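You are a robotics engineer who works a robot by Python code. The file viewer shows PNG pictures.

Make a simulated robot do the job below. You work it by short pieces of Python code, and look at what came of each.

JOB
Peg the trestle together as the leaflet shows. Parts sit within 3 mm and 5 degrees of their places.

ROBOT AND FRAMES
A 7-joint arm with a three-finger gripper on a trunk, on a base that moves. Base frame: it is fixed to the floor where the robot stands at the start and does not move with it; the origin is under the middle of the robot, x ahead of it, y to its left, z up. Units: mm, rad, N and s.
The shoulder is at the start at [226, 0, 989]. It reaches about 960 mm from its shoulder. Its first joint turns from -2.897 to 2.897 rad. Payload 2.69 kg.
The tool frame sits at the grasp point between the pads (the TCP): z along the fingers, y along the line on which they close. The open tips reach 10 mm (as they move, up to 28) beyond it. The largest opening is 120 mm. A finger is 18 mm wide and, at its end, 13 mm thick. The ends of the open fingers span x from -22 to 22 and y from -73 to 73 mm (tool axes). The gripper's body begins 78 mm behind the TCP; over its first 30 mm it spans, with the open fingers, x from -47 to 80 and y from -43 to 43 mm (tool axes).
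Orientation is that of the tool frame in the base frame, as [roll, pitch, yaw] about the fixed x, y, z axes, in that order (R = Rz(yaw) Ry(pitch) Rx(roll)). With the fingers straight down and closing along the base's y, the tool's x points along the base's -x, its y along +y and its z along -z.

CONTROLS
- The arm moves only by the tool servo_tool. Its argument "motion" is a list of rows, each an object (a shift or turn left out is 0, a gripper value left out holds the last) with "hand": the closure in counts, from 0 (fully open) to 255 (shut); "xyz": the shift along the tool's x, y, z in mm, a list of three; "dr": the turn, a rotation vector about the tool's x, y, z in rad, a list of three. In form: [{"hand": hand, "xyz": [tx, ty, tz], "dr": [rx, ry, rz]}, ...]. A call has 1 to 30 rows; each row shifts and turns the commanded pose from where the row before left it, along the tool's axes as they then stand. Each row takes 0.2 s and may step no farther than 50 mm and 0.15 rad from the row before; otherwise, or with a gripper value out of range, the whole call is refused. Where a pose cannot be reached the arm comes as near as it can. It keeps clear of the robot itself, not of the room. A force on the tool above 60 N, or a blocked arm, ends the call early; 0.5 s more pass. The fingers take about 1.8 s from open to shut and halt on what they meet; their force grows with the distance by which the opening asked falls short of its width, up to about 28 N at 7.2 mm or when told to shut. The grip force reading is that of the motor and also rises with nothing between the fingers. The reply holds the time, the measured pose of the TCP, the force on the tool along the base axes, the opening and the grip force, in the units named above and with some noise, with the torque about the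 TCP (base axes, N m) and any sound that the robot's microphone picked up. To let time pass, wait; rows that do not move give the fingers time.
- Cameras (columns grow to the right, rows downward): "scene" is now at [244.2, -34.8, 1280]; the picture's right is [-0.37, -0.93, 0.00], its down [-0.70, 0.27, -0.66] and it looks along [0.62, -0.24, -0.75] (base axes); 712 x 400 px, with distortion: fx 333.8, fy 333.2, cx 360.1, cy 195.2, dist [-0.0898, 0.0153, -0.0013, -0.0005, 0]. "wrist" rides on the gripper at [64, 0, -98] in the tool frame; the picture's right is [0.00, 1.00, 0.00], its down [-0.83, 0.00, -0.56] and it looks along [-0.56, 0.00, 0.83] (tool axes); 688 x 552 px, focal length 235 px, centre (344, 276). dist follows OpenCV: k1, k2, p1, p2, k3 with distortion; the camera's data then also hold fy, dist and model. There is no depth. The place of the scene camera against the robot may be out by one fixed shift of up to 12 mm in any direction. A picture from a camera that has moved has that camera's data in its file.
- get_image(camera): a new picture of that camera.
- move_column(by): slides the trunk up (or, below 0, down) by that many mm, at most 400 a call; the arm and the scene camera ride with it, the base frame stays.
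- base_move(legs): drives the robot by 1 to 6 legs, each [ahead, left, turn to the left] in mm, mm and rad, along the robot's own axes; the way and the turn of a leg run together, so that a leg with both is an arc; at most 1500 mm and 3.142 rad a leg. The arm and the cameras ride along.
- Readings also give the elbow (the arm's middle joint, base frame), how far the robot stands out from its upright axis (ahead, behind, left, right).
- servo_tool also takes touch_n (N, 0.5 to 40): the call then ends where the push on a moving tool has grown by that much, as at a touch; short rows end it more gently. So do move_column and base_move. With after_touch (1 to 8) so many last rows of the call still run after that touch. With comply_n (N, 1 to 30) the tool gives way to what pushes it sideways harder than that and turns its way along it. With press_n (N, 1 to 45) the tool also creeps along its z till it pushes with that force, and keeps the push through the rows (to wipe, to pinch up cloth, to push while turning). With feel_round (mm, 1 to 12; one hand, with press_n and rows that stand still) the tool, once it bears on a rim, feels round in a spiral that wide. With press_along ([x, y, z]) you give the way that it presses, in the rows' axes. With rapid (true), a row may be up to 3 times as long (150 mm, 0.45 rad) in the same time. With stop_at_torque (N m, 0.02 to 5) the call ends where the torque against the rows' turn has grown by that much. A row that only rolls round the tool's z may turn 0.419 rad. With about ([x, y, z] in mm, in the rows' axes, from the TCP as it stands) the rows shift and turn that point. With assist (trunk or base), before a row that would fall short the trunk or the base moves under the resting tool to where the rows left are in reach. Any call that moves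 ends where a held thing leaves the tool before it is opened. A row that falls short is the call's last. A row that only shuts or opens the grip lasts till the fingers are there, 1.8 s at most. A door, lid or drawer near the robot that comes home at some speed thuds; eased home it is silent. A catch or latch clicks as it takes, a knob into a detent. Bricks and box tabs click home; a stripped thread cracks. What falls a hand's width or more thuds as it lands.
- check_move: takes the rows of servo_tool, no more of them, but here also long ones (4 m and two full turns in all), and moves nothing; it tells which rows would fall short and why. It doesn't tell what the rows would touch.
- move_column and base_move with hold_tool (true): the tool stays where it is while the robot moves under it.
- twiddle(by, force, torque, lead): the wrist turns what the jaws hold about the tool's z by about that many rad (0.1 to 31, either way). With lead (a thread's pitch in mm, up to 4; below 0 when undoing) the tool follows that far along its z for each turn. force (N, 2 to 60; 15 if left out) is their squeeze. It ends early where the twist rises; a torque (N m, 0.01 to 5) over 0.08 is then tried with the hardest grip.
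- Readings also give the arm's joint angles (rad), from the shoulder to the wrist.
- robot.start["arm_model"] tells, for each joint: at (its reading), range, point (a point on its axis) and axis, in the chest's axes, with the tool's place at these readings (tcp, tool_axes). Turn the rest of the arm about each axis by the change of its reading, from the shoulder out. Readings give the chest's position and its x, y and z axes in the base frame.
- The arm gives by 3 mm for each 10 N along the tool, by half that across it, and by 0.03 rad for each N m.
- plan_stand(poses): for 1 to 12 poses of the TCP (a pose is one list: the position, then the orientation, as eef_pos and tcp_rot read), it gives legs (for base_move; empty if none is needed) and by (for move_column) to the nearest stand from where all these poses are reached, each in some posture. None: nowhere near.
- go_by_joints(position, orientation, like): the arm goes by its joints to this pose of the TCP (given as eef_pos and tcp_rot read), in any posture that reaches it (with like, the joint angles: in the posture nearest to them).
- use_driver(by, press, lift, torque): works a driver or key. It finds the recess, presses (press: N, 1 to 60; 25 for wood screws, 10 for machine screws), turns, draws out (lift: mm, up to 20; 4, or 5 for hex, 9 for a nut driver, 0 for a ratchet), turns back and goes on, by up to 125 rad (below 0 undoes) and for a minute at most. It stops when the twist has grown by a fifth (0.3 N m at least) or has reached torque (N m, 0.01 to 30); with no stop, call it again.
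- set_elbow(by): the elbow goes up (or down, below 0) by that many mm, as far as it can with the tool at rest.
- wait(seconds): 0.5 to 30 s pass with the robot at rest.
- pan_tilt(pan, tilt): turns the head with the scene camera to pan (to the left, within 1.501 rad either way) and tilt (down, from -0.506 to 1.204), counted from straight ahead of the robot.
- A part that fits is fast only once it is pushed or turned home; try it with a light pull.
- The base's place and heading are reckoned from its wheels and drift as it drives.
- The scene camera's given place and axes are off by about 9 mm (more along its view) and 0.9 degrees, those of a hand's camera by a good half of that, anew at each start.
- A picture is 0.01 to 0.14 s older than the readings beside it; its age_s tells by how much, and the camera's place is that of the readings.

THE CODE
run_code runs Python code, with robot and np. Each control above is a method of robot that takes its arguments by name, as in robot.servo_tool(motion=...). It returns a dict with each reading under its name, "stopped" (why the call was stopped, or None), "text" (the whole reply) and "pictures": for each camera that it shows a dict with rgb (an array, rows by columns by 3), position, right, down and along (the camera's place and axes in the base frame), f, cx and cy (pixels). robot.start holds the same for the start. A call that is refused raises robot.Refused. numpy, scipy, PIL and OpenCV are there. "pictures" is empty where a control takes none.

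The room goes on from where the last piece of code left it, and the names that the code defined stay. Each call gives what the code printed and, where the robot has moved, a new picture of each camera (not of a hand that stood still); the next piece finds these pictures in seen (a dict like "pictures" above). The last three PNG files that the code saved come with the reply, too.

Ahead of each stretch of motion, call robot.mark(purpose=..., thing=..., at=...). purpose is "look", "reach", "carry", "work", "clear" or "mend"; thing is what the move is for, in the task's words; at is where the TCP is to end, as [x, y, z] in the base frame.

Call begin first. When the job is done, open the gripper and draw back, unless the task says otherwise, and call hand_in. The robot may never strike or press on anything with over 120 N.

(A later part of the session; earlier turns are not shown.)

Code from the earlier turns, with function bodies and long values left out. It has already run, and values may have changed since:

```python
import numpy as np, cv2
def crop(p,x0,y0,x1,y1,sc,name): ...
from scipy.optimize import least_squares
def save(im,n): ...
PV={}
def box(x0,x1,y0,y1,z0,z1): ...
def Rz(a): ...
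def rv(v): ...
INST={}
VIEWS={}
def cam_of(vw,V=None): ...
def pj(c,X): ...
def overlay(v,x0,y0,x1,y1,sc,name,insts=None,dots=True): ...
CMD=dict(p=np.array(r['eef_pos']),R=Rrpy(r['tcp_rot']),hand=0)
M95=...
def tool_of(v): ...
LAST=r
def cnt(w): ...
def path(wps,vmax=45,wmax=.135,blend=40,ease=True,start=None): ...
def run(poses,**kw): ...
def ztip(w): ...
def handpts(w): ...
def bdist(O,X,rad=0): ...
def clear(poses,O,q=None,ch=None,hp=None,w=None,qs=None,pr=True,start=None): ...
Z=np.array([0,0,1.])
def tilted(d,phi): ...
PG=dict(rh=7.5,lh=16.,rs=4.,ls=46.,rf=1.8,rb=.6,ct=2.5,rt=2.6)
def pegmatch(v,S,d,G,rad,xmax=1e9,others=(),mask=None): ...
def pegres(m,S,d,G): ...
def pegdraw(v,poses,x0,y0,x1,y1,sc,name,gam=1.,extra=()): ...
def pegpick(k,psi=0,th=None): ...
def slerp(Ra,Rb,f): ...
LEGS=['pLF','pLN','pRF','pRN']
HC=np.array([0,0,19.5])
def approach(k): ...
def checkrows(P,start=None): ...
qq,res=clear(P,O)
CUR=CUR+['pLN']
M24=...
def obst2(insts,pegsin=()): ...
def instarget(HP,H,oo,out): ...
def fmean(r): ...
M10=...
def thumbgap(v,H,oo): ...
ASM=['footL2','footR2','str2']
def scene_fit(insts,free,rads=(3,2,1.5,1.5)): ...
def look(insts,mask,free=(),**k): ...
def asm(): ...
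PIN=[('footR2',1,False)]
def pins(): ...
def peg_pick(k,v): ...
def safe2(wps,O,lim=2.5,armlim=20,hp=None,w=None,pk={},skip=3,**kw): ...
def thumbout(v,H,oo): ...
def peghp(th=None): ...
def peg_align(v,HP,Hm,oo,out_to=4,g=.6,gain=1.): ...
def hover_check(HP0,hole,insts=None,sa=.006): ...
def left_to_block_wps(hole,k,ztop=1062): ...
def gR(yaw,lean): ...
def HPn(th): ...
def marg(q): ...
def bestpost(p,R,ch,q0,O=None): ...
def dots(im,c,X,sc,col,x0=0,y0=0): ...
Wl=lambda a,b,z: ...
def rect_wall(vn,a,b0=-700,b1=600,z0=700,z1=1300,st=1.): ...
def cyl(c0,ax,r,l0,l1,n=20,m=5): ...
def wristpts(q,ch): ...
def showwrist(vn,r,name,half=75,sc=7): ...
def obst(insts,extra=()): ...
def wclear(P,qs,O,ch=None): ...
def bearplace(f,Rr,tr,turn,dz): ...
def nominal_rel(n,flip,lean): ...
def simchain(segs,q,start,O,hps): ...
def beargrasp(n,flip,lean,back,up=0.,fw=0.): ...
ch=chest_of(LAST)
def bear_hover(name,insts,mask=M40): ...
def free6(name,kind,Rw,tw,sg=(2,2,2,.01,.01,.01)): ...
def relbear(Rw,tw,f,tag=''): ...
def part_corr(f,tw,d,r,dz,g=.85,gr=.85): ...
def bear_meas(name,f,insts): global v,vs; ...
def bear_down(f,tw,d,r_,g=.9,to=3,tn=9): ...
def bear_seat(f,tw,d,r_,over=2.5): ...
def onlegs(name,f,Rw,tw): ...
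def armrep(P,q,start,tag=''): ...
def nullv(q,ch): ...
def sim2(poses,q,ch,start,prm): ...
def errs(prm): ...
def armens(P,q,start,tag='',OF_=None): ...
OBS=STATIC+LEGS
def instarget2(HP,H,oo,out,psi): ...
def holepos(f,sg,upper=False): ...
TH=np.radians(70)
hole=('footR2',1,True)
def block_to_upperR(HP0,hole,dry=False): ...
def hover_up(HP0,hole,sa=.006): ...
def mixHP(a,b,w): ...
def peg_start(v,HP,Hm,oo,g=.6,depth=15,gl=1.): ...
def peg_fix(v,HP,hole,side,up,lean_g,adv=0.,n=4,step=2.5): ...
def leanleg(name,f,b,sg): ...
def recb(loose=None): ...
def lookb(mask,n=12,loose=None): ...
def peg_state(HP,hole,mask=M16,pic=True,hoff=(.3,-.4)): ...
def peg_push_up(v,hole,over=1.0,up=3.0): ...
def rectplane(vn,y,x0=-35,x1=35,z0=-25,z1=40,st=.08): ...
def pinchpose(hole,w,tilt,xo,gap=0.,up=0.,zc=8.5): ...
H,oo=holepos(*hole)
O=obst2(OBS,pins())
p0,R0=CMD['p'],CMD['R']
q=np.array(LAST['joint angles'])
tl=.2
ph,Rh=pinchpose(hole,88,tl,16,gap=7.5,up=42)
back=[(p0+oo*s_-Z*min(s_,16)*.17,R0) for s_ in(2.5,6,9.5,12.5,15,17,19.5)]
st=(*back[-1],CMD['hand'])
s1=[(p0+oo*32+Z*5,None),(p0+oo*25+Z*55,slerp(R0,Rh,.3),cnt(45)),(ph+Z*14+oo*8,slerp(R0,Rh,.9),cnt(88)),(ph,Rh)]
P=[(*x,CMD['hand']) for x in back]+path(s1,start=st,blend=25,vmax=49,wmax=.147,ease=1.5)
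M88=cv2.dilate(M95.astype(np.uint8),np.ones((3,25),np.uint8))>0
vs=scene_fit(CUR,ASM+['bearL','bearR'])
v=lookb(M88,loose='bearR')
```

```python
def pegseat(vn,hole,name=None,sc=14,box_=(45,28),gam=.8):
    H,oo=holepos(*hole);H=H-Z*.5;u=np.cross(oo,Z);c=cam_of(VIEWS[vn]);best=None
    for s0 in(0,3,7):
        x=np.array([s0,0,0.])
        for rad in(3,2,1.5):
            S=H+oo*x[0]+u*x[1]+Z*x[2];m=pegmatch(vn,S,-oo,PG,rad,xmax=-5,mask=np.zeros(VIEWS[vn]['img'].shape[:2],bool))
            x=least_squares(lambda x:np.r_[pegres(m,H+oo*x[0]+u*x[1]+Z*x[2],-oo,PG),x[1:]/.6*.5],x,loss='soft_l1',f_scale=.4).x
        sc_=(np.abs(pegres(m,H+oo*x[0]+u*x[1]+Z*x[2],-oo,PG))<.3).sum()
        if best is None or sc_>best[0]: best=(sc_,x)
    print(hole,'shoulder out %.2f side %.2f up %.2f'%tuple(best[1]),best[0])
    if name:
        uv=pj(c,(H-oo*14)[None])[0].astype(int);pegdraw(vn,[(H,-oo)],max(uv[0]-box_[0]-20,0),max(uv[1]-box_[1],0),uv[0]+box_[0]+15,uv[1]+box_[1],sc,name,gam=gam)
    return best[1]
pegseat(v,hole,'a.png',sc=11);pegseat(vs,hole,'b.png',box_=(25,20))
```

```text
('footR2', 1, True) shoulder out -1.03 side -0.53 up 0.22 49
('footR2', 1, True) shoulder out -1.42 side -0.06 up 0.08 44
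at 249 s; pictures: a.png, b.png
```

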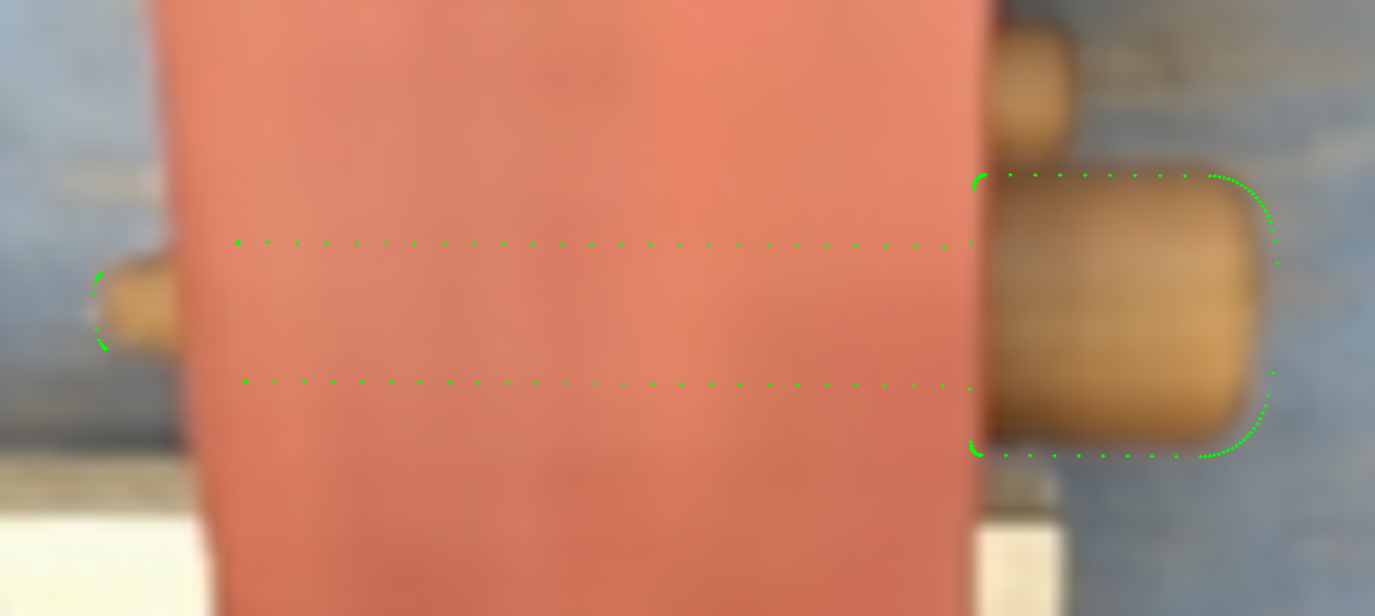

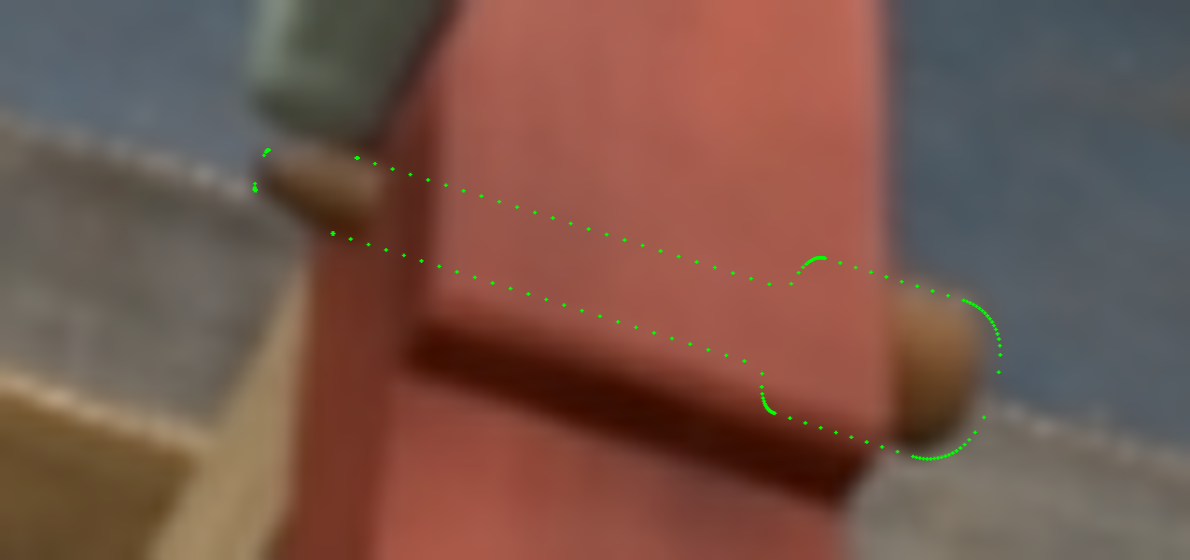

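```python
PIN.append(hole);PV['bearR'][:]=[-.3,0,1.5,0,0,0.001];O=obst2(OBS,pins());OF=[x for x in O if x[0] in LEGS+['bearL','bearR','beam0']]
k=6;p0,R0=CMD['p'],CMD['R'];pa,Ra=approach(k)
s1=[(p0+[-20,-60,12],slerp(R0,Ra,.12),cnt(70)),([500,-580,975],slerp(R0,Ra,.66),cnt(24)),(pa,Ra)]
pk=dict(blend=60,vmax=49,wmax=.147)
P=path(s1,**pk);qs=armens(P,LAST['joint angles'],(p0,R0));print([bdist(O,handpts(120*(1-x[2]/255))[0]@x[1].T+x[0])[0] for x in P])
robot.mark(purpose='reach',thing='peg',at=pegpick(k)[0].round().tolist())
safe2(s1,O,pk=pk,skip=0,lim=7)
v=look(CUR,M24,free=ASM)
HP0=peg_pick(k,v);print(HP0,LAST['grip_width'])
```

```text
14 92@10 end z1175 jl0.00 ik0.000 | 80@9 end z1171 jl0.04 ik0.000 | 76@8 end z1181 jl0.06 ik0.000 | 76@9 end z1176 jl0.06 ik0.000
[8.5, 11.2, 23.8, 56.8, 99.7, 112.0, 80.7, 56.2, 34.0, 15.3, 13.0, 13.2, 13.3, 12.9]
  n 14 {'fing': (8.5, 'bearR', 0), 'body': (94.3, 'table', 13), 'arm': (90.9, 'bearR', 10), 'jl': (0.0, 'j2', 4), 'ikerr': (-0.0, '', 0)} maxdq 0.21 
     q [ 0.731  2.017  2.007  1.95   1.97   1.918 -2.473] elbow [ 470. -457. 1175.]
t 252.8 pos [448.8, -693.4, 893.6] dpos [-1.6  0.6 -2.8] drot(mrad) [ 9.8 -1.1  3.2] F [-0.5, -0.2, -0.5] T [-0.01, -0.03, -0.02] grip 23.6 0.2
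    q [0.702, 1.941, 1.946, 1.943, 2.033, 1.993, -2.433] elbow [483.3, -455.7, 1152.2] chest z 1033.8
    >> ["joints allow a turn about the tool's z of: [5.411, -0.524]"]
W172 inliers (np.int64(291), 340) tool [ 449.771 -692.907  893.935] -cmd [-0.605  1.087 -2.475] [10.685  1.811  5.827] -reading [0.971 0.493 0.335]
arm error [-0.605  1.087 -2.475] [10.685  1.811  5.827]
t 254.1 pos [468.7, -697.1, 866.9] dpos [-2.7 -0.2 -2. ] drot(mrad) [1.1 0.9 1.2] F [-0.4, -0.3, -0.6] T [0.0, 0.0, 0.02] grip 23.6 0.0
    q [0.733, 1.899, 2.063, 1.925, 2.147, 2.0, -2.489] elbow [480.6, -467.2, 1131.1] chest z 1033.9
    >> ["joints allow a turn about the tool's z of: [5.585, -0.524]"]
W173 inliers (np.int64(252), 304) tool [ 468.881 -695.109  866.681] -cmd [-2.55   1.816 -2.184] [3.11  4.107 4.741] -reading [ 0.181  1.991 -0.219]
head in tool [ 0.968  0.701 21.45 ] axis [-0.94  -0.008  0.341]
t 255.3 pos [470.2, -696.2, 868.4] dpos [-3.1  1.5 -1.1] drot(mrad) [2.7 3.7 4. ] F [-0.1, -0.4, -1.0] T [0.02, 0.0, 0.01] grip 16.1 27.8
    q [0.731, 1.901, 2.063, 1.923, 2.147, 1.997, -2.484] elbow [478.9, -469.6, 1136.0] chest z 1033.8
    >> ['mean force: [-0.18, -0.05, 0.16]', "joints allow a turn about the tool's z of: [5.585, -0.524]"]
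W174 inliers (np.int64(256), 297) tool [ 470.37  -695.648  867.435] -cmd [-2.937  2.098 -2.098] [3.842 4.808 4.516] -reading [ 0.17   0.552 -0.965]
head in tool [-0.25   0.309 20.267] axis [-0.94  -0.008  0.342]
(array([-7.767,  0.25 , 23.003]), array([-0.94 , -0.008,  0.342])) 16.1
at 255 s; pictures: scene, wrist
```

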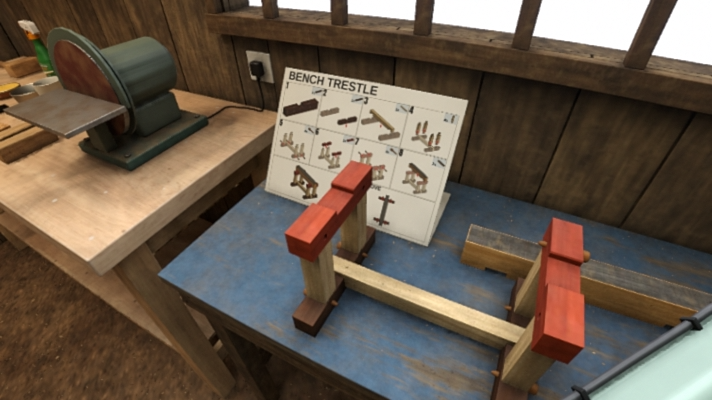

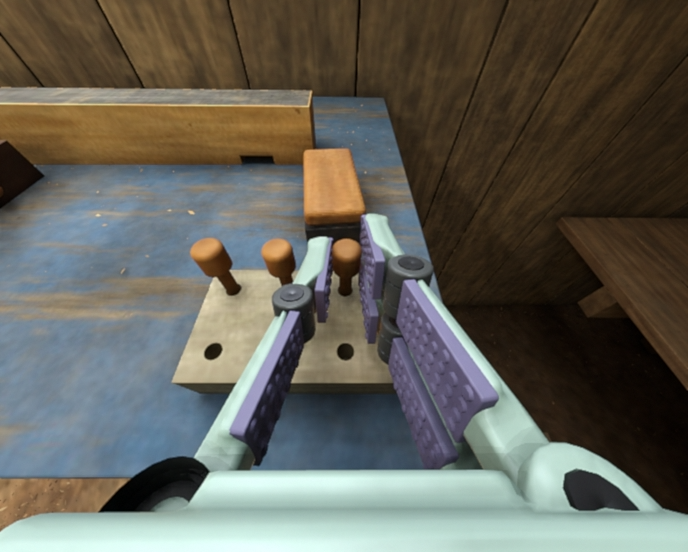

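```python
def peghp(th=None):
    th=TH if th is None else th;d=np.array([-np.sin(th),0,np.cos(th)]);e1=np.array([np.cos(th),0,np.sin(th)]);e2=np.array([0,1.,0])
    return np.array([HC+d*s_+r_*(np.cos(a)*e1+np.sin(a)*e2) for s_,r_ in[(-8,8),(8,8),(20,4),(32,4),(42,4),(51,4),(59,2)] for a in np.arange(8)*np.pi/4])
hole=('footR2',-1,True)
recb();vs=scene_fit(CUR,ASM+['bearL','bearR']);print('scene',PV['bearL'],PV['bearR']);asm();NEUT={b:PV[b].copy() for b in('bearL','bearR')}
H,oo=holepos(*hole);pi_,Ri=instarget(HP0,H,oo,PG['ls']+5);pi_=pi_+[2.2,0,1.3];Ri=rv(np.array([-.005,0,-.002]))@Ri;O=obst2(OBS,pins());p_,R_=CMD['p'],CMD['R']
wps=[(p_+Z*68,None),(p_+[8,35,100],slerp(R_,Ri,.15)),([pi_[0]*.6+p_[0]*.4,-545,990],slerp(R_,Ri,.64)),(pi_+oo*45,Ri),(pi_,Ri)]
pk=dict(blend=25,ease=1.2,vmax=49,wmax=.147);P=path(wps,**pk);armens(P,LAST['joint angles'],(p_,R_));checkrows(P);print([bdist(O,peghp()@x[1].T+x[0])[0] for x in P])
robot.mark(purpose='carry',thing='peg',at=pi_.round().tolist())
safe2(wps,O,hp=peghp(),w=16,pk=pk,skip=2,lim=4)
v,HP,Hm,e_=hover_up(HP0,hole);asm()
```

```text
scene [ 0.138 -0.418  1.342  0.    -0.    -0.   ] [-0.424 -0.069  1.45   0.001 -0.     0.001]
frame: ('footL2', [617.206, -14.052, -0.106]) ('footR2', [583.311, -332.756, -0.105]) ('str2', [600.258, -173.398, 1.465])
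 22 73@0 end z1178 jl0.00 ik0.000 | 78@0 end z1196 jl0.00 ik0.000 | 71@8 end z1207 jl0.00 ik0.000 | 76@9 end z1205 jl0.01 ik0.000
   check: every row is in reach
[-10.8, 14.1, 22.5, 20.9, 32.4, 36.5, 42.3, 57.0, 75.3, 94.5, 106.9, 118.7, 129.2, 108.2, 88.4, 69.6, 49.3, 26.8, 14.2, 8.5, 5.9, 4.7]
  n 20 {'fing': (40.2, 'bearR', 19), 'body': (102.4, 'bearR', 19), 'arm': (89.0, 'bearR', 0), 'held': (4.7, 'bearR', 19), 'jl': (0.0, 'j2', 3), 'ikerr': (-0.0, '', 0)} maxdq 0.18 
     q [-0.31   1.951  1.24   2.051  1.022  2.007 -0.176] elbow [ 570. -143. 1178.]
t 260.0 pos [514.1, -416.7, 1007.1] dpos [-2.3 -0.1 -0.6] drot(mrad) [ 0.8 -0.2  1.4] F [0.7, 0.3, 0.3] T [0.02, -0.01, 0.0] grip 16.1 27.6
    q [-0.321, 1.988, 1.264, 2.054, 1.009, 1.969, -0.161] elbow [562.6, -141.1, 1191.6] chest z 1034.4
    >> ["joints allow a turn about the tool's z of: [3.142, -2.967]"]
W176 inliers (np.int64(570), 761) tool [ 515.012 -417.143 1006.369] -cmd [-1.378 -0.555 -1.346] [ 0.232 -0.567  2.293] -reading [ 0.912 -0.443 -0.731]
held peg: shoulder [-8.063  0.177 22.976] axis [-0.939 -0.008  0.344] tip [-55.29   -0.238  40.285] change [-0.296 -0.073 -0.027  0.002 -0.    -0.   ]
hole rim vs model: side 0.05 up -0.62 (29 pts, contrast 15.1)
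tip - hole: side -1.19 up 0.40 out 5.48 | lean side -1 up -7 mrad | shoulder out 55.78
[ 0.172 -0.338  1.332  0.002 -0.     0.   ] [-0.257  0.039  1.294  0.003  0.001  0.002]
frame: ('footL2', [616.897, -14.181, -0.107]) ('footR2', [582.939, -332.55, -0.105]) ('str2', [599.842, -173.335, 1.464])
at 260 s; pictures: scene, wrist, b.png
```

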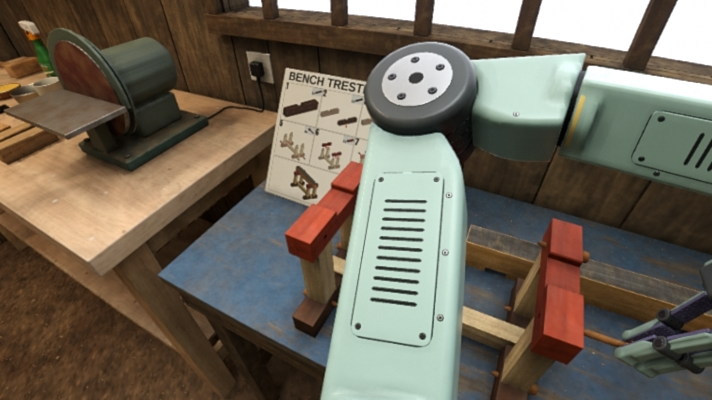

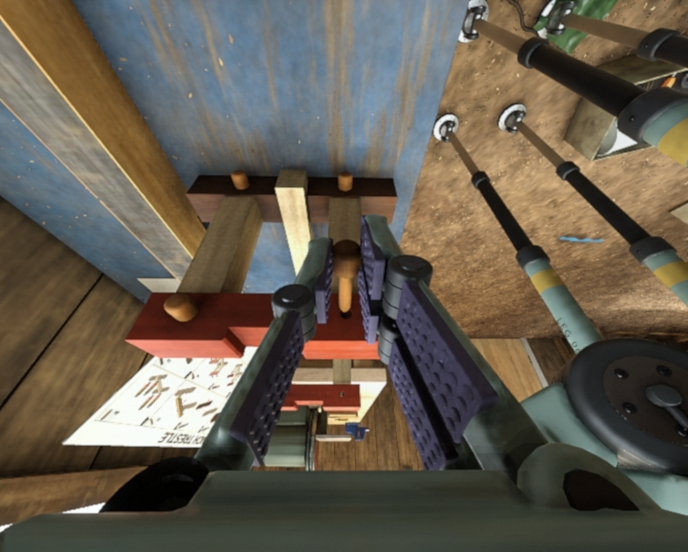

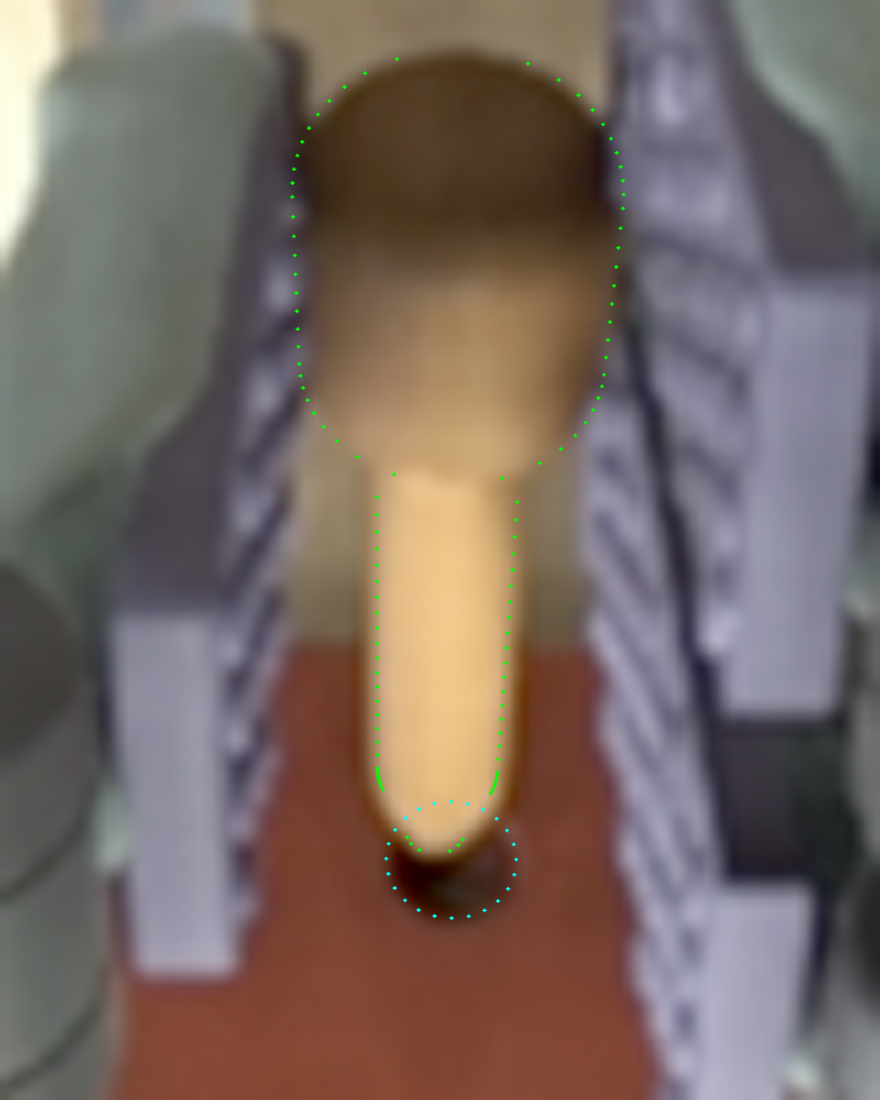

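```python
robot.mark(purpose='work',thing='peg',at=(CMD['p']-oo*38).round().tolist())
peg_fix(v,HP,hole,.8,.15,1.,adv=10.5,step=3.5)
v,m,dep,d=peg_state(HP,hole,hoff=(.05,-.75))
```

```text
t 261.2 pos [514.1, -405.6, 1005.5] dpos [-2.6  0.6 -1.9] drot(mrad) [ 3.1  0.8 -0.8] F [0.0, 0.0, -0.5] T [0.01, 0.05, -0.02] grip 16.1 28.3
    q [-0.347, 1.984, 1.253, 2.075, 1.0, 1.976, -0.157] elbow [560.0, -133.6, 1193.5] chest z 1034.4
    >> ["joints allow a turn about the tool's z of: [3.142, -2.967]"]
W177 inliers (np.int64(610), 793) tool [ 514.124 -406.938 1006.044] -cmd [-2.584 -0.742 -1.337] [2.117 3.927 2.375] -reading [ 0.024 -1.338  0.544]
axis at mouth: side 1.80 up 0.85 | depth 4.12 | lean side -2 up 1 | bearer [0.501 0.632 1.067 0.005 0.004 0.005]
frame: ('footL2', [616.777, -14.075, -0.107]) ('footR2', [583.026, -332.343, -0.106]) ('str2', [599.828, -173.179, 1.464])
at 261 s; pictures: scene, wrist, b.png
```

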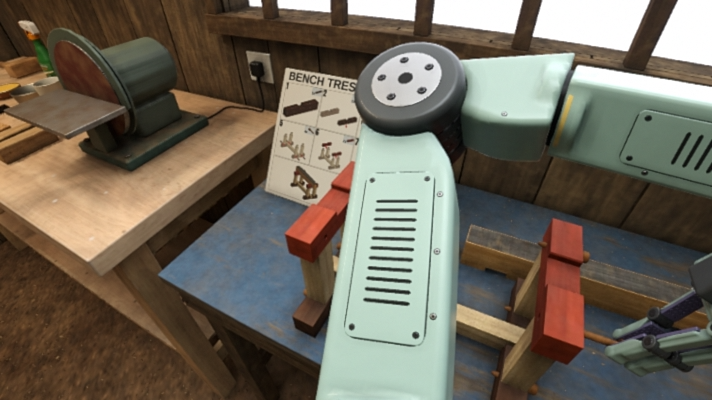

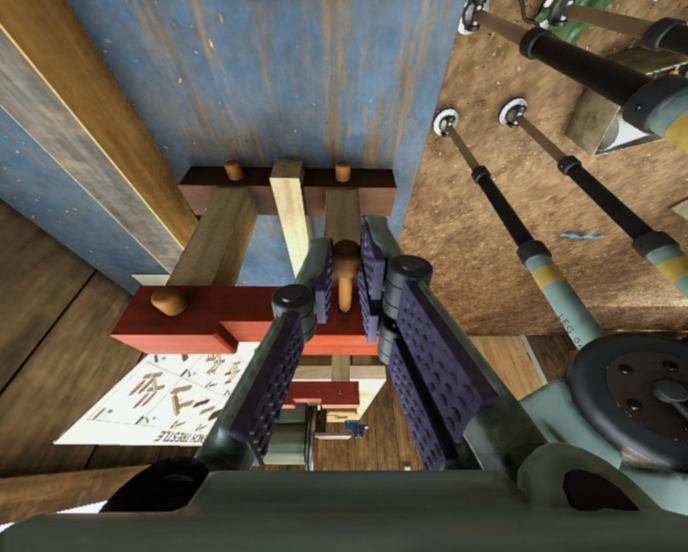

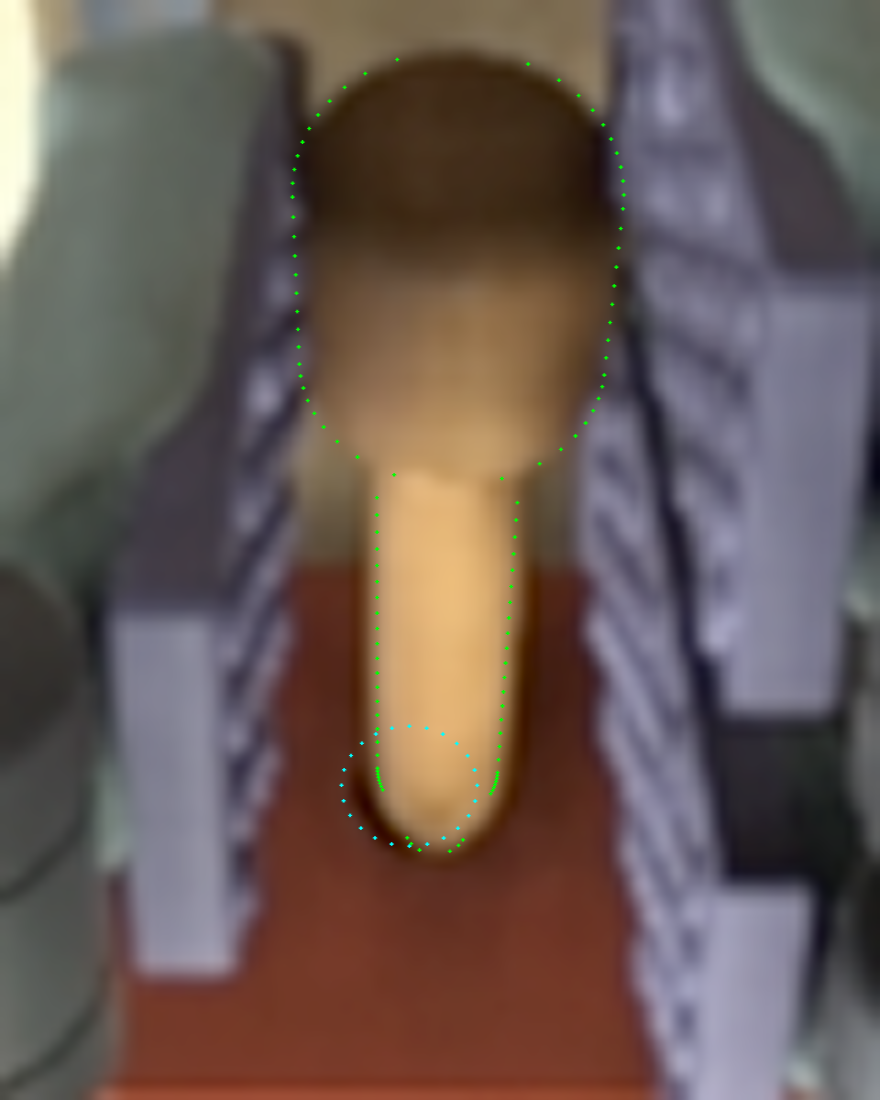

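```python
peg_fix(v,HP,hole,-1.1,0.,0.,adv=8.,step=2.7)
recb('bearR');vs=scene_fit(CUR,ASM+['bearL','bearR']);print('scene',PV['bearR'])
v,m,dep,d=peg_state(HP,hole,hoff=(.05,-.75))
```

```text
t 262.4 pos [514.2, -397.8, 1006.5] dpos [-4.4  0.5 -0.9] drot(mrad) [ 3.1  0.8 -0.8] F [-0.2, -0.6, 0.9] T [-0.03, -0.01, 0.0] grip 16.1 28.3
    q [-0.375, 1.979, 1.243, 2.091, 1.004, 1.979, -0.147] elbow [559.3, -124.0, 1187.2] chest z 1034.4
    >> ["joints allow a turn about the tool's z of: [3.142, -2.967]"]
scene [ 0.139 -0.264  1.016  0.005  0.     0.   ]
W179 inliers (np.int64(644), 813) tool [ 516.39  -398.54  1005.861] -cmd [-2.216 -0.193 -1.52 ] [1.777 3.384 1.901] -reading [ 2.19  -0.74  -0.639]
axis at mouth: side 0.37 up 0.65 | depth 13.38 | lean side -4 up 1 | bearer [0.334 0.21  1.069 0.004 0.003 0.006]
frame: ('footL2', [616.927, -14.186, -0.107]) ('footR2', [583.148, -332.543, -0.105]) ('str2', [599.966, -173.312, 1.465])
at 262 s; pictures: scene, wrist, b.png
```

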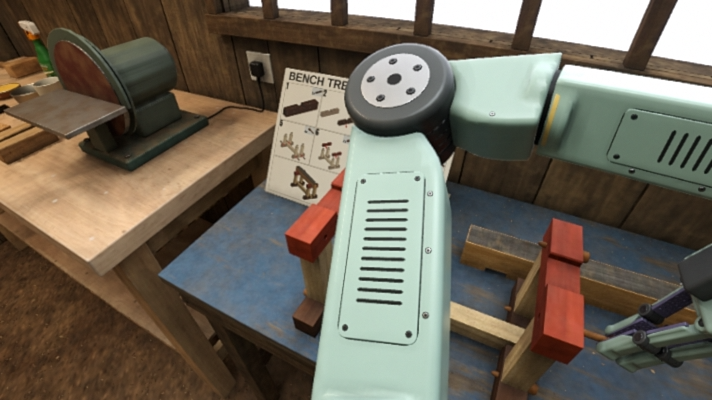

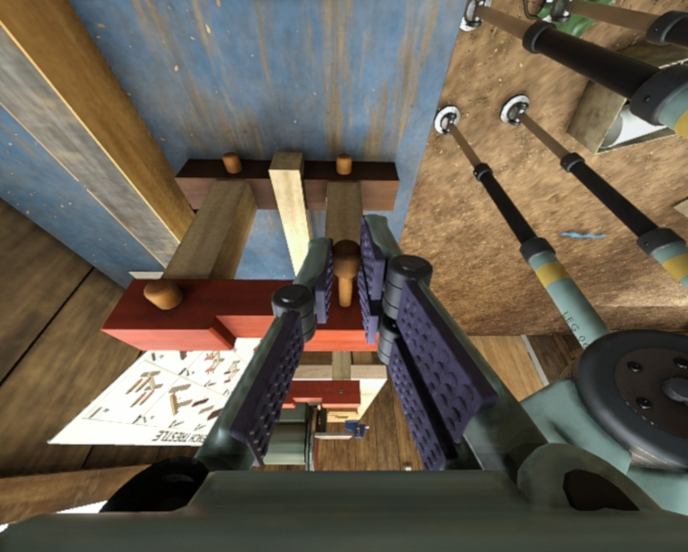

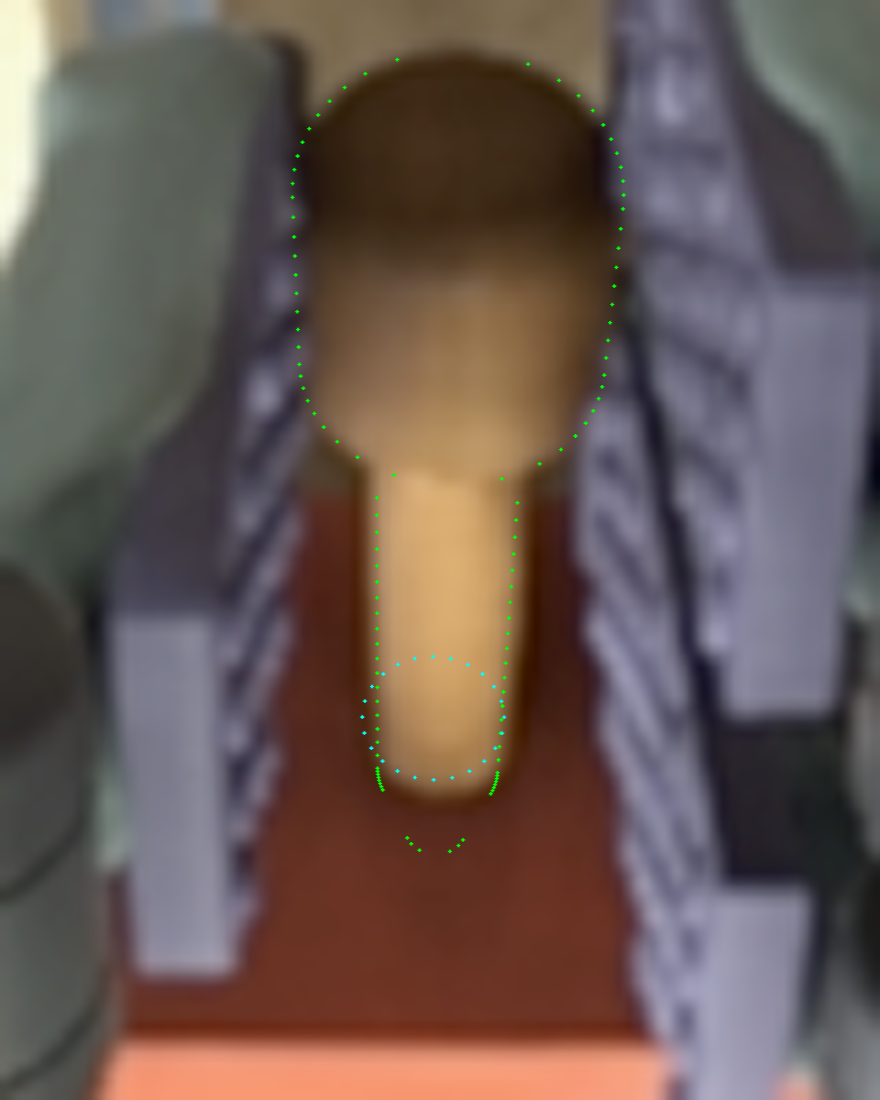

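```python
peg_fix(v,HP,hole,0,.25,0.,adv=10.,step=3.4)
v,m,dep,d=peg_state(HP,hole,hoff=(.05,-.75),pic=False)
if dep>21.5:
    peg_fix(v,HP,hole,0,0.,0.,adv=32.5-dep,step=3.4)
    v,m,dep,d=peg_state(HP,hole,hoff=(.05,-.75),pic=False)
recb('bearR');vs=scene_fit(CUR,ASM+['bearL','bearR']);print('scene',PV['bearR'])
```

```text
t 263.6 pos [516.7, -389.9, 1006.1] dpos [-2.9 -1.5 -1.5] drot(mrad) [1.5 4.7 2.6] F [-0.3, -0.8, 0.5] T [-0.03, 0.0, -0.02] grip 16.1 27.7
    q [-0.405, 1.972, 1.23, 2.107, 1.004, 1.984, -0.136] elbow [555.2, -113.8, 1189.2] chest z 1034.4
    >> ["joints allow a turn about the tool's z of: [3.142, -2.967]"]
W180 inliers (np.int64(661), 826) tool [ 518.068 -389.3   1006.263] -cmd [-1.529 -0.904 -1.368] [0.812 4.449 2.942] -reading [1.368 0.6   0.163]
axis at mouth: side -0.00 up 0.78 | depth 21.38 | lean side 4 up 0 | bearer [ 0.801  0.857  1.113 -0.002  0.004 -0.001]
frame: ('footL2', [617.021, -14.026, -0.108]) ('footR2', [583.098, -332.369, -0.105]) ('str2', [599.981, -173.177, 1.464])
scene [ 0.285  0.506  0.979 -0.006  0.    -0.008]
at 264 s; pictures: scene, wrist
```

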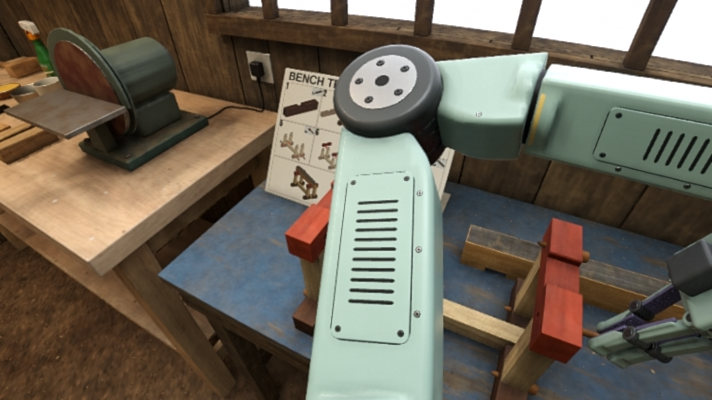

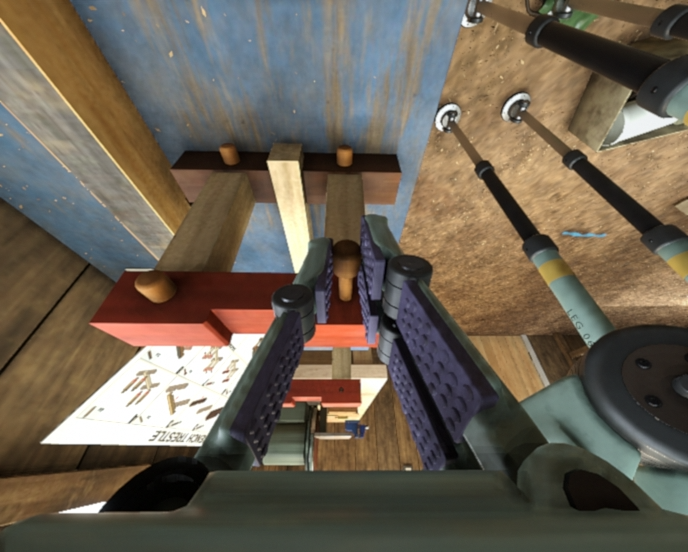

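```python
peg_fix(v,HP,hole,.5,.3,0.,adv=10.,step=3.4)
v,m,dep,d=peg_state(HP,hole,hoff=(.05,-.75),pic=False)
recb('bearR');vs=scene_fit(CUR,ASM+['bearL','bearR']);print('scene',PV['bearR'])
```

```text
t 264.8 pos [517.6, -380.8, 1007.6] dpos [-2.6 -2.4 -0.3] drot(mrad) [-0.4  6.8  2.3] F [0.3, 0.7, -1.7] T [-0.1, 0.02, -0.04] grip 16.1 28.3
    q [-0.433, 1.967, 1.216, 2.122, 1.004, 1.99, -0.126] elbow [554.4, -105.1, 1186.8] chest z 1034.3
    >> ["joints allow a turn about the tool's z of: [3.142, -2.967]"]
W182 inliers (np.int64(671), 844) tool [ 518.669 -380.473 1006.601] -cmd [-1.556 -2.07  -1.33 ] [-0.57   4.324  1.533] -reading [ 1.069  0.327 -0.999]
axis at mouth: side -0.14 up 0.95 | depth 29.51 | lean side 7 up -1 | bearer [ 0.565  1.176  1.235 -0.001  0.004 -0.007]
frame: ('footL2', [616.82, -13.948, -0.108]) ('footR2', [583.046, -332.275, -0.104]) ('str2', [599.849, -173.056, 1.465])
scene [ 0.217  0.799  1.095 -0.005  0.002 -0.011]
at 265 s; pictures: scene, wrist
```

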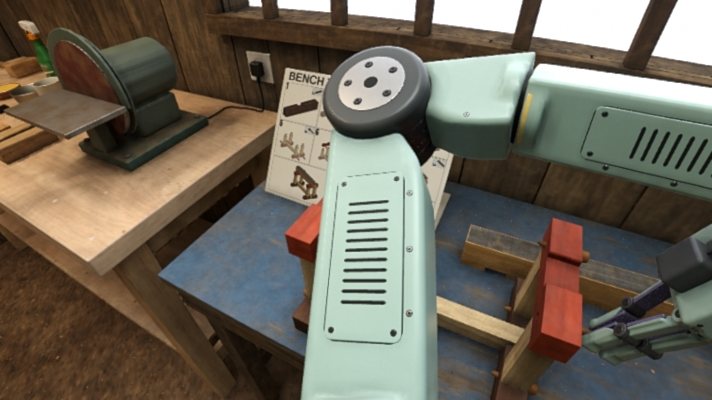

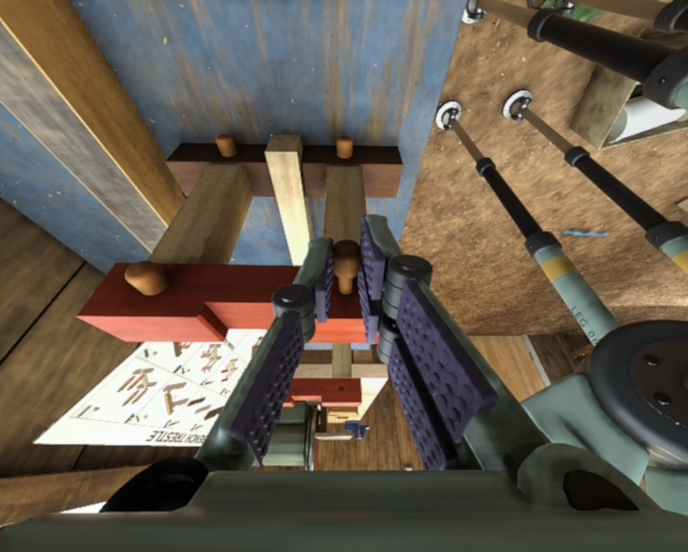

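```python
def peg_push_up(v,hole,dep,over=1.0,up=1.5,rise=2.3):
    bn='bearR' if hole[0]=='footR2' else 'bearL';keep=PV[bn].copy()
    H,oo=holepos(*hole);back=PG['ls']-dep+16+thumbout(v,H,oo)*0
    g0=thumbout(v,H,oo);PV[bn][:]=NEUT[bn];Hn=holepos(*hole)[0];g=thumbout(v,Hn,oo);back+=g-g0
    y=CMD['R'][:,1];p0=CMD['p'].copy();R0=CMD['R'];b=p0+y*11.5+Z*up;o=back+4-g
    rows=[(p0,R0,cnt(23)),(p0+oo*o*.5,R0,cnt(23)),(p0+oo*o+y*1,R0,cnt(23)),(b+oo*(o+2),R0,cnt(10)),(b+oo*(o-1),R0,cnt(10))]
    L=back-16
    for gap in[16+L*f_ for f_ in(.9,.68,.46,.26,.11)]+[16-over*.3,16-over,16-over,16-over]:
        a=np.clip((back-gap)/L,0,1);rows.append((b+oo*(gap-g)+Z*rise*a**.65,R0))
    r=run(rows);F=fmean(r)@oo;print('push force',round(F,1))
    recb(bn);vs=scene_fit(CUR,ASM+['bearL','bearR']);print('scene',PV[bn])
    v=lookb(M10,loose=bn);g=thumbgap(v,*holepos(*hole));print(PV[bn]);asm();return v,vs,g,F
robot.mark(purpose='work',thing='peg',at=(holepos(*hole)[0]+holepos(*hole)[1]*25).round().tolist())
v,vs,g,F=peg_push_up(v,hole,dep)
H,oo=holepos(*hole);c=cam_of(VIEWS[vs]);uv=pj(c,(H-oo*30)[None])[0].astype(int);pegdraw(vs,[(H-Z*.6,-oo)],uv[0]-30,uv[1]-25,uv[0]+60,uv[1]+35,12,'a.png',gam=.8)
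```

```text
t 268.0 pos [505.6, -375.6, 1011.7] dpos [-3.3  0.4 -0. ] drot(mrad) [-0.4  6.8  2.3] F [-0.2, -0.1, -0.2] T [-0.01, 0.02, -0.01] grip 9.2 0.1
    q [-0.445, 1.976, 1.19, 2.149, 0.972, 1.988, -0.15] elbow [549.9, -101.9, 1190.5] chest z 1034.4
    >> ['mean force: [0.07, -1.04, 0.18]', "joints allow a turn about the tool's z of: [3.142, -2.967]"]
push force 1.0
scene [-0.136  2.362  1.351 -0.016 -0.001 -0.009]
W185 inliers (np.int64(681), 864) tool [ 507.72  -375.95  1011.301] -cmd [-1.213  0.006 -0.424] [-1.121  5.185  1.801] -reading [ 2.12  -0.35  -0.399]
thumb corner: side -0.2 up 0.3 out 16.3
[ 0.499  2.543  1.293 -0.012  0.003 -0.003]
frame: ('footL2', [616.991, -13.857, -0.106]) ('footR2', [583.286, -332.176, -0.105]) ('str2', [600.037, -172.969, 1.465])
at 268 s; pictures: scene, wrist, a.png
```

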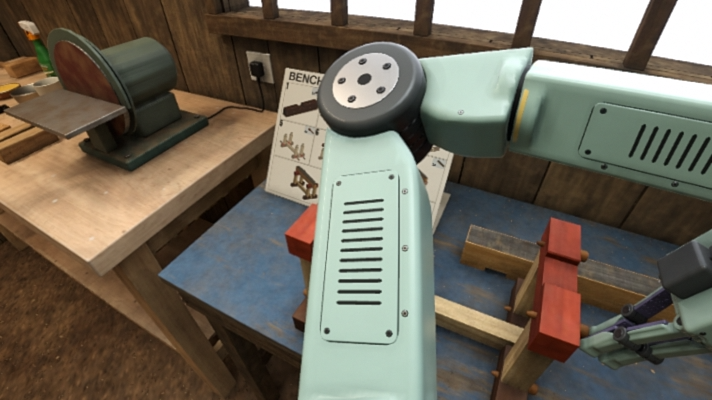

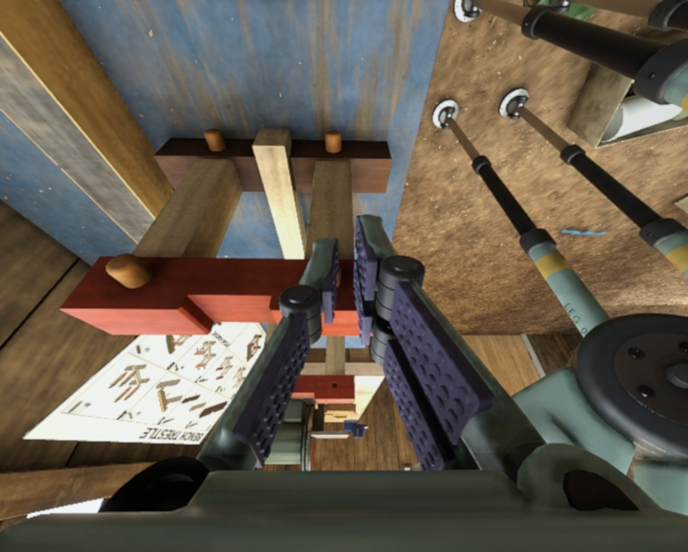

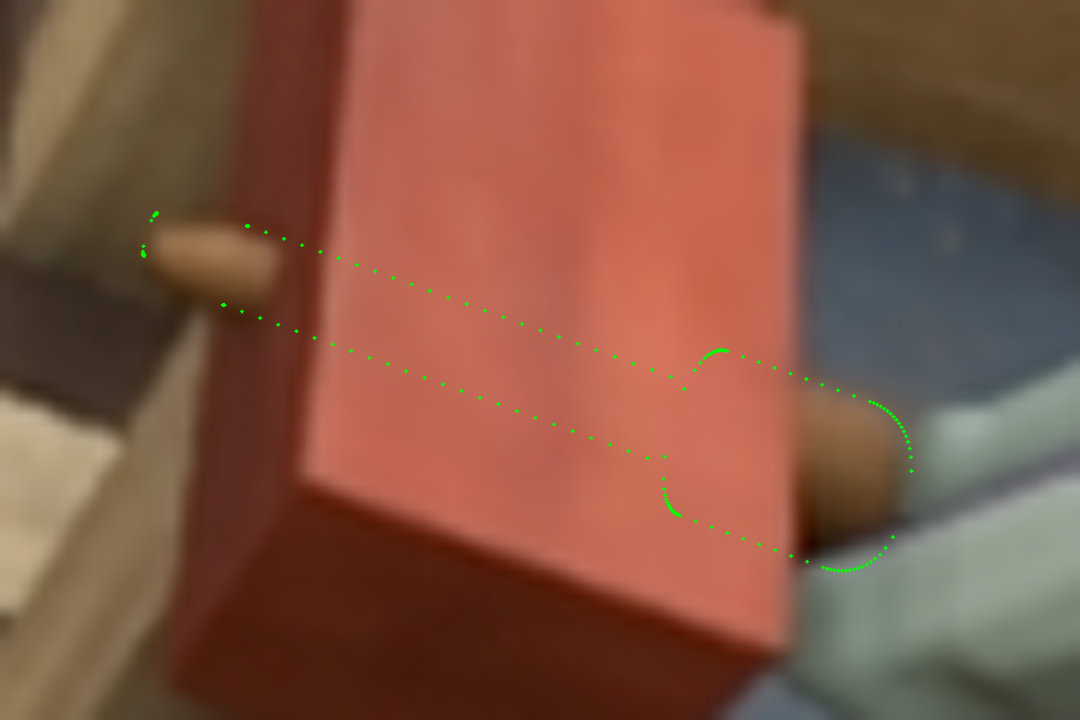

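```python
PIN.append(hole);PV['bearR'][:]=NEUT['bearR'];O=obst2(OBS,pins());TH=np.radians(66)
k=5;p0,R0=CMD['p'],CMD['R'];pa,Ra=approach(k)
back=[(p0+oo*s_-Z*s_*.15,R0,CMD['hand']) for s_ in(1.5,3.5,6.5)]
mid=(p0+pa)/2+[15,0,12]
s1=[(p0+oo*55,None,cnt(24)),(mid,slerp(R0,Ra,.55)),(pa,Ra)]
P=back+path(s1,start=back[-1],blend=50,vmax=49,wmax=.147);qs=armens(P,LAST['joint angles'],(p0,R0));_,res=clear(P[3:],O,qs=qs[3:]);checkrows(P);assert res['fing'][0]>6
robot.mark(purpose='reach',thing='peg',at=pegpick(k)[0].round().tolist())
run(P)
v=look(CUR,M24,free=ASM)
HP0=peg_pick(k,v);print(HP0,LAST['grip_width'])
recb('bearR');vs=scene_fit(CUR,ASM+['bearL','bearR']);print('scene',PV['bearL'],PV['bearR']);asm();NEUT={b:PV[b].copy() for b in('bearL','bearR')}
for h_ in PIN[-2:]: pegseat(vs,h_)
```

```text
23 89@22 end z1188 jl0.00 ik0.000 | 65@18 end z1170 jl0.03 ik0.000 | 63@16 end z1185 jl0.06 ik0.000 | 63@17 end z1179 jl0.05 ik0.000
  n 20 {'fing': (5.8, 'pegin', 0), 'body': (94.3, 'pegin', 7), 'arm': (63.5, 'bearR', 14), 'jl': (0.06, 'j6', 15), 'ikerr': (-0.0, '', 0)} maxdq 0.2 
     q [ 0.607  2.021  1.916  2.072  1.944  1.917 -2.486] elbow [ 496. -424. 1180.]
   check: every row is in reach
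Traceback (most recent call last):
  File "code162", line 6, in <module>
    P=back+path(s1,start=back[-1],blend=50,vmax=49,wmax=.147);qs=armens(P,LAST['joint angles'],(p0,R0));_,res=clear(P[3:],O,qs=qs[3:]);checkrows(P);assert res['fing'][0]>6
                                                                                                                                                           ^^^^^^^^^^^^^^^^
AssertionError
at 268 s; pictures: scene, wrist
```

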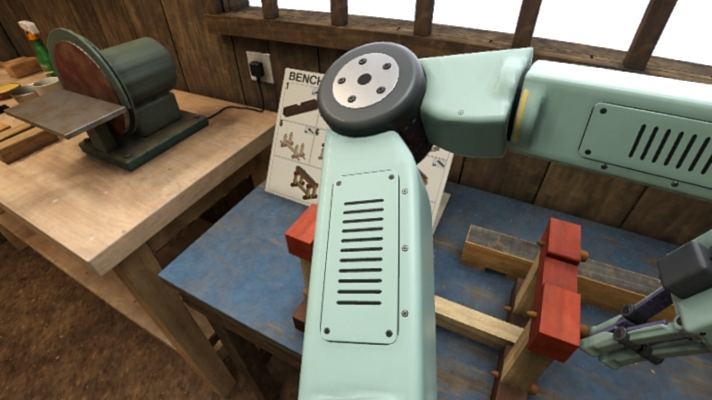

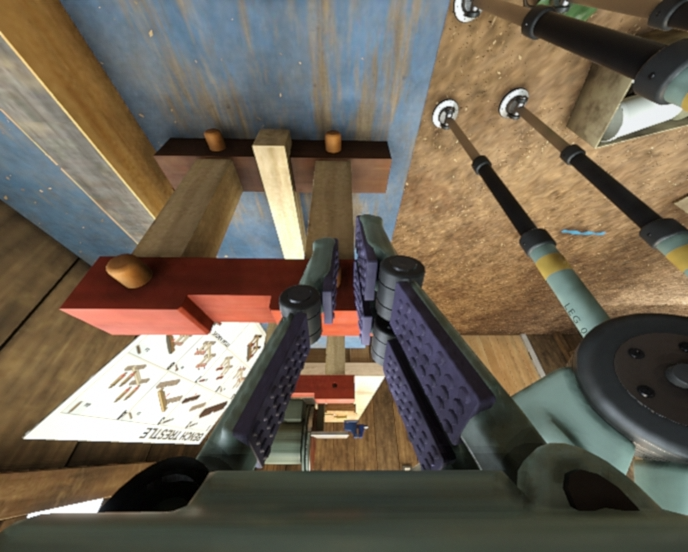

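```python
_,res=clear(P[5:],O,qs=qs[5:]);assert res['fing'][0]>6
robot.mark(purpose='reach',thing='peg',at=pegpick(k)[0].round().tolist())
run(P)
v=look(CUR,M24,free=ASM)
HP0=peg_pick(k,v);print(HP0,LAST['grip_width'])
recb('bearR');vs=scene_fit(CUR,ASM+['bearL','bearR']);print('scene',PV['bearL'],PV['bearR']);asm();NEUT={b:PV[b].copy() for b in('bearL','bearR')}
for h_ in PIN[-2:]: pegseat(vs,h_)
```

```text
n 18 {'fing': (13.9, 'peg5', 17), 'body': (94.3, 'pegin', 5), 'arm': (63.5, 'bearR', 12), 'jl': (0.06, 'j6', 13), 'ikerr': (-0.0, '', 0)} maxdq 0.2 
     q [ 0.607  2.021  1.916  2.072  1.944  1.917 -2.486] elbow [ 496. -424. 1180.]
t 272.9 pos [452.9, -659.0, 899.1] dpos [-2.2 -0.7  0. ] drot(mrad) [ 6.9 -3.6  0.5] F [0.0, 1.0, 0.1] T [0.01, 0.0, -0.01] grip 24.6 0.2
    q [0.585, 1.936, 1.857, 2.07, 2.005, 2.002, -2.452] elbow [507.6, -427.0, 1153.1] chest z 1034.3
    >> ["joints allow a turn about the tool's z of: [5.411, -0.524]"]
W186 inliers (np.int64(336), 377) tool [ 453.465 -657.888  897.892] -cmd [-1.624  0.386 -1.203] [ 7.112 -1.106  3.319] -reading [ 0.565  1.112 -1.208]
arm error [-1.624  0.386 -1.203] [ 7.112 -1.106  3.319]
t 274.3 pos [474.3, -661.6, 865.2] dpos [-2.1 -1.  -3.9] drot(mrad) [ 0.9  2.5 -2. ] F [-0.6, -0.4, -0.9] T [0.04, -0.01, 0.0] grip 24.6 0.0
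    q [0.618, 1.897, 1.993, 2.049, 2.133, 2.0, -2.499] elbow [505.4, -439.3, 1134.7] chest z 1034.3
    >> ["joints allow a turn about the tool's z of: [5.585, -0.524]"]
W187 inliers (np.int64(271), 299) tool [ 475.416 -661.06   865.917] -cmd [-0.969 -0.473 -3.193] [2.496 4.56  0.888] -reading [1.116 0.54  0.717]
head in tool [ 1.967 -0.797 18.21 ] axis [-0.911 -0.     0.413]
t 275.5 pos [474.2, -661.4, 869.6] dpos [-1.9 -1.6 -2. ] drot(mrad) [ 3.6 -6.8 -2.7] F [-0.3, 0.2, 0.7] T [0.01, -0.01, 0.02] grip 15.8 28.1
    q [0.618, 1.902, 1.991, 2.054, 2.131, 2.007, -2.498] elbow [506.0, -437.5, 1138.1] chest z 1034.3
    >> ['mean force: [0.21, 0.23, 0.26]', "joints allow a turn about the tool's z of: [5.585, -0.524]"]
W188 inliers (np.int64(288), 322) tool [ 474.862 -660.181  868.947] -cmd [-1.268 -0.351 -2.702] [ 5.038 -3.367 -0.417] -reading [ 0.662  1.219 -0.653]
head in tool [-0.686  0.015 20.037] axis [-0.914  0.003  0.406]
(array([-7.997,  0.25 , 23.284]), array([-0.914, -0.008,  0.406])) 15.8
scene [ 0.47  -0.02   1.054  0.007 -0.001 -0.   ] [-0.395  0.075  1.307 -0.001 -0.001 -0.004]
frame: ('footL2', [617.076, -13.984, -0.105]) ('footR2', [583.529, -332.627, -0.105]) ('str2', [600.271, -173.296, 1.466])
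('footR2', 1, True) shoulder out -0.96 side 0.19 up -0.20 45
('footR2', -1, True) shoulder out -0.89 side 0.44 up -0.31 38
at 276 s; pictures: scene, wrist
```

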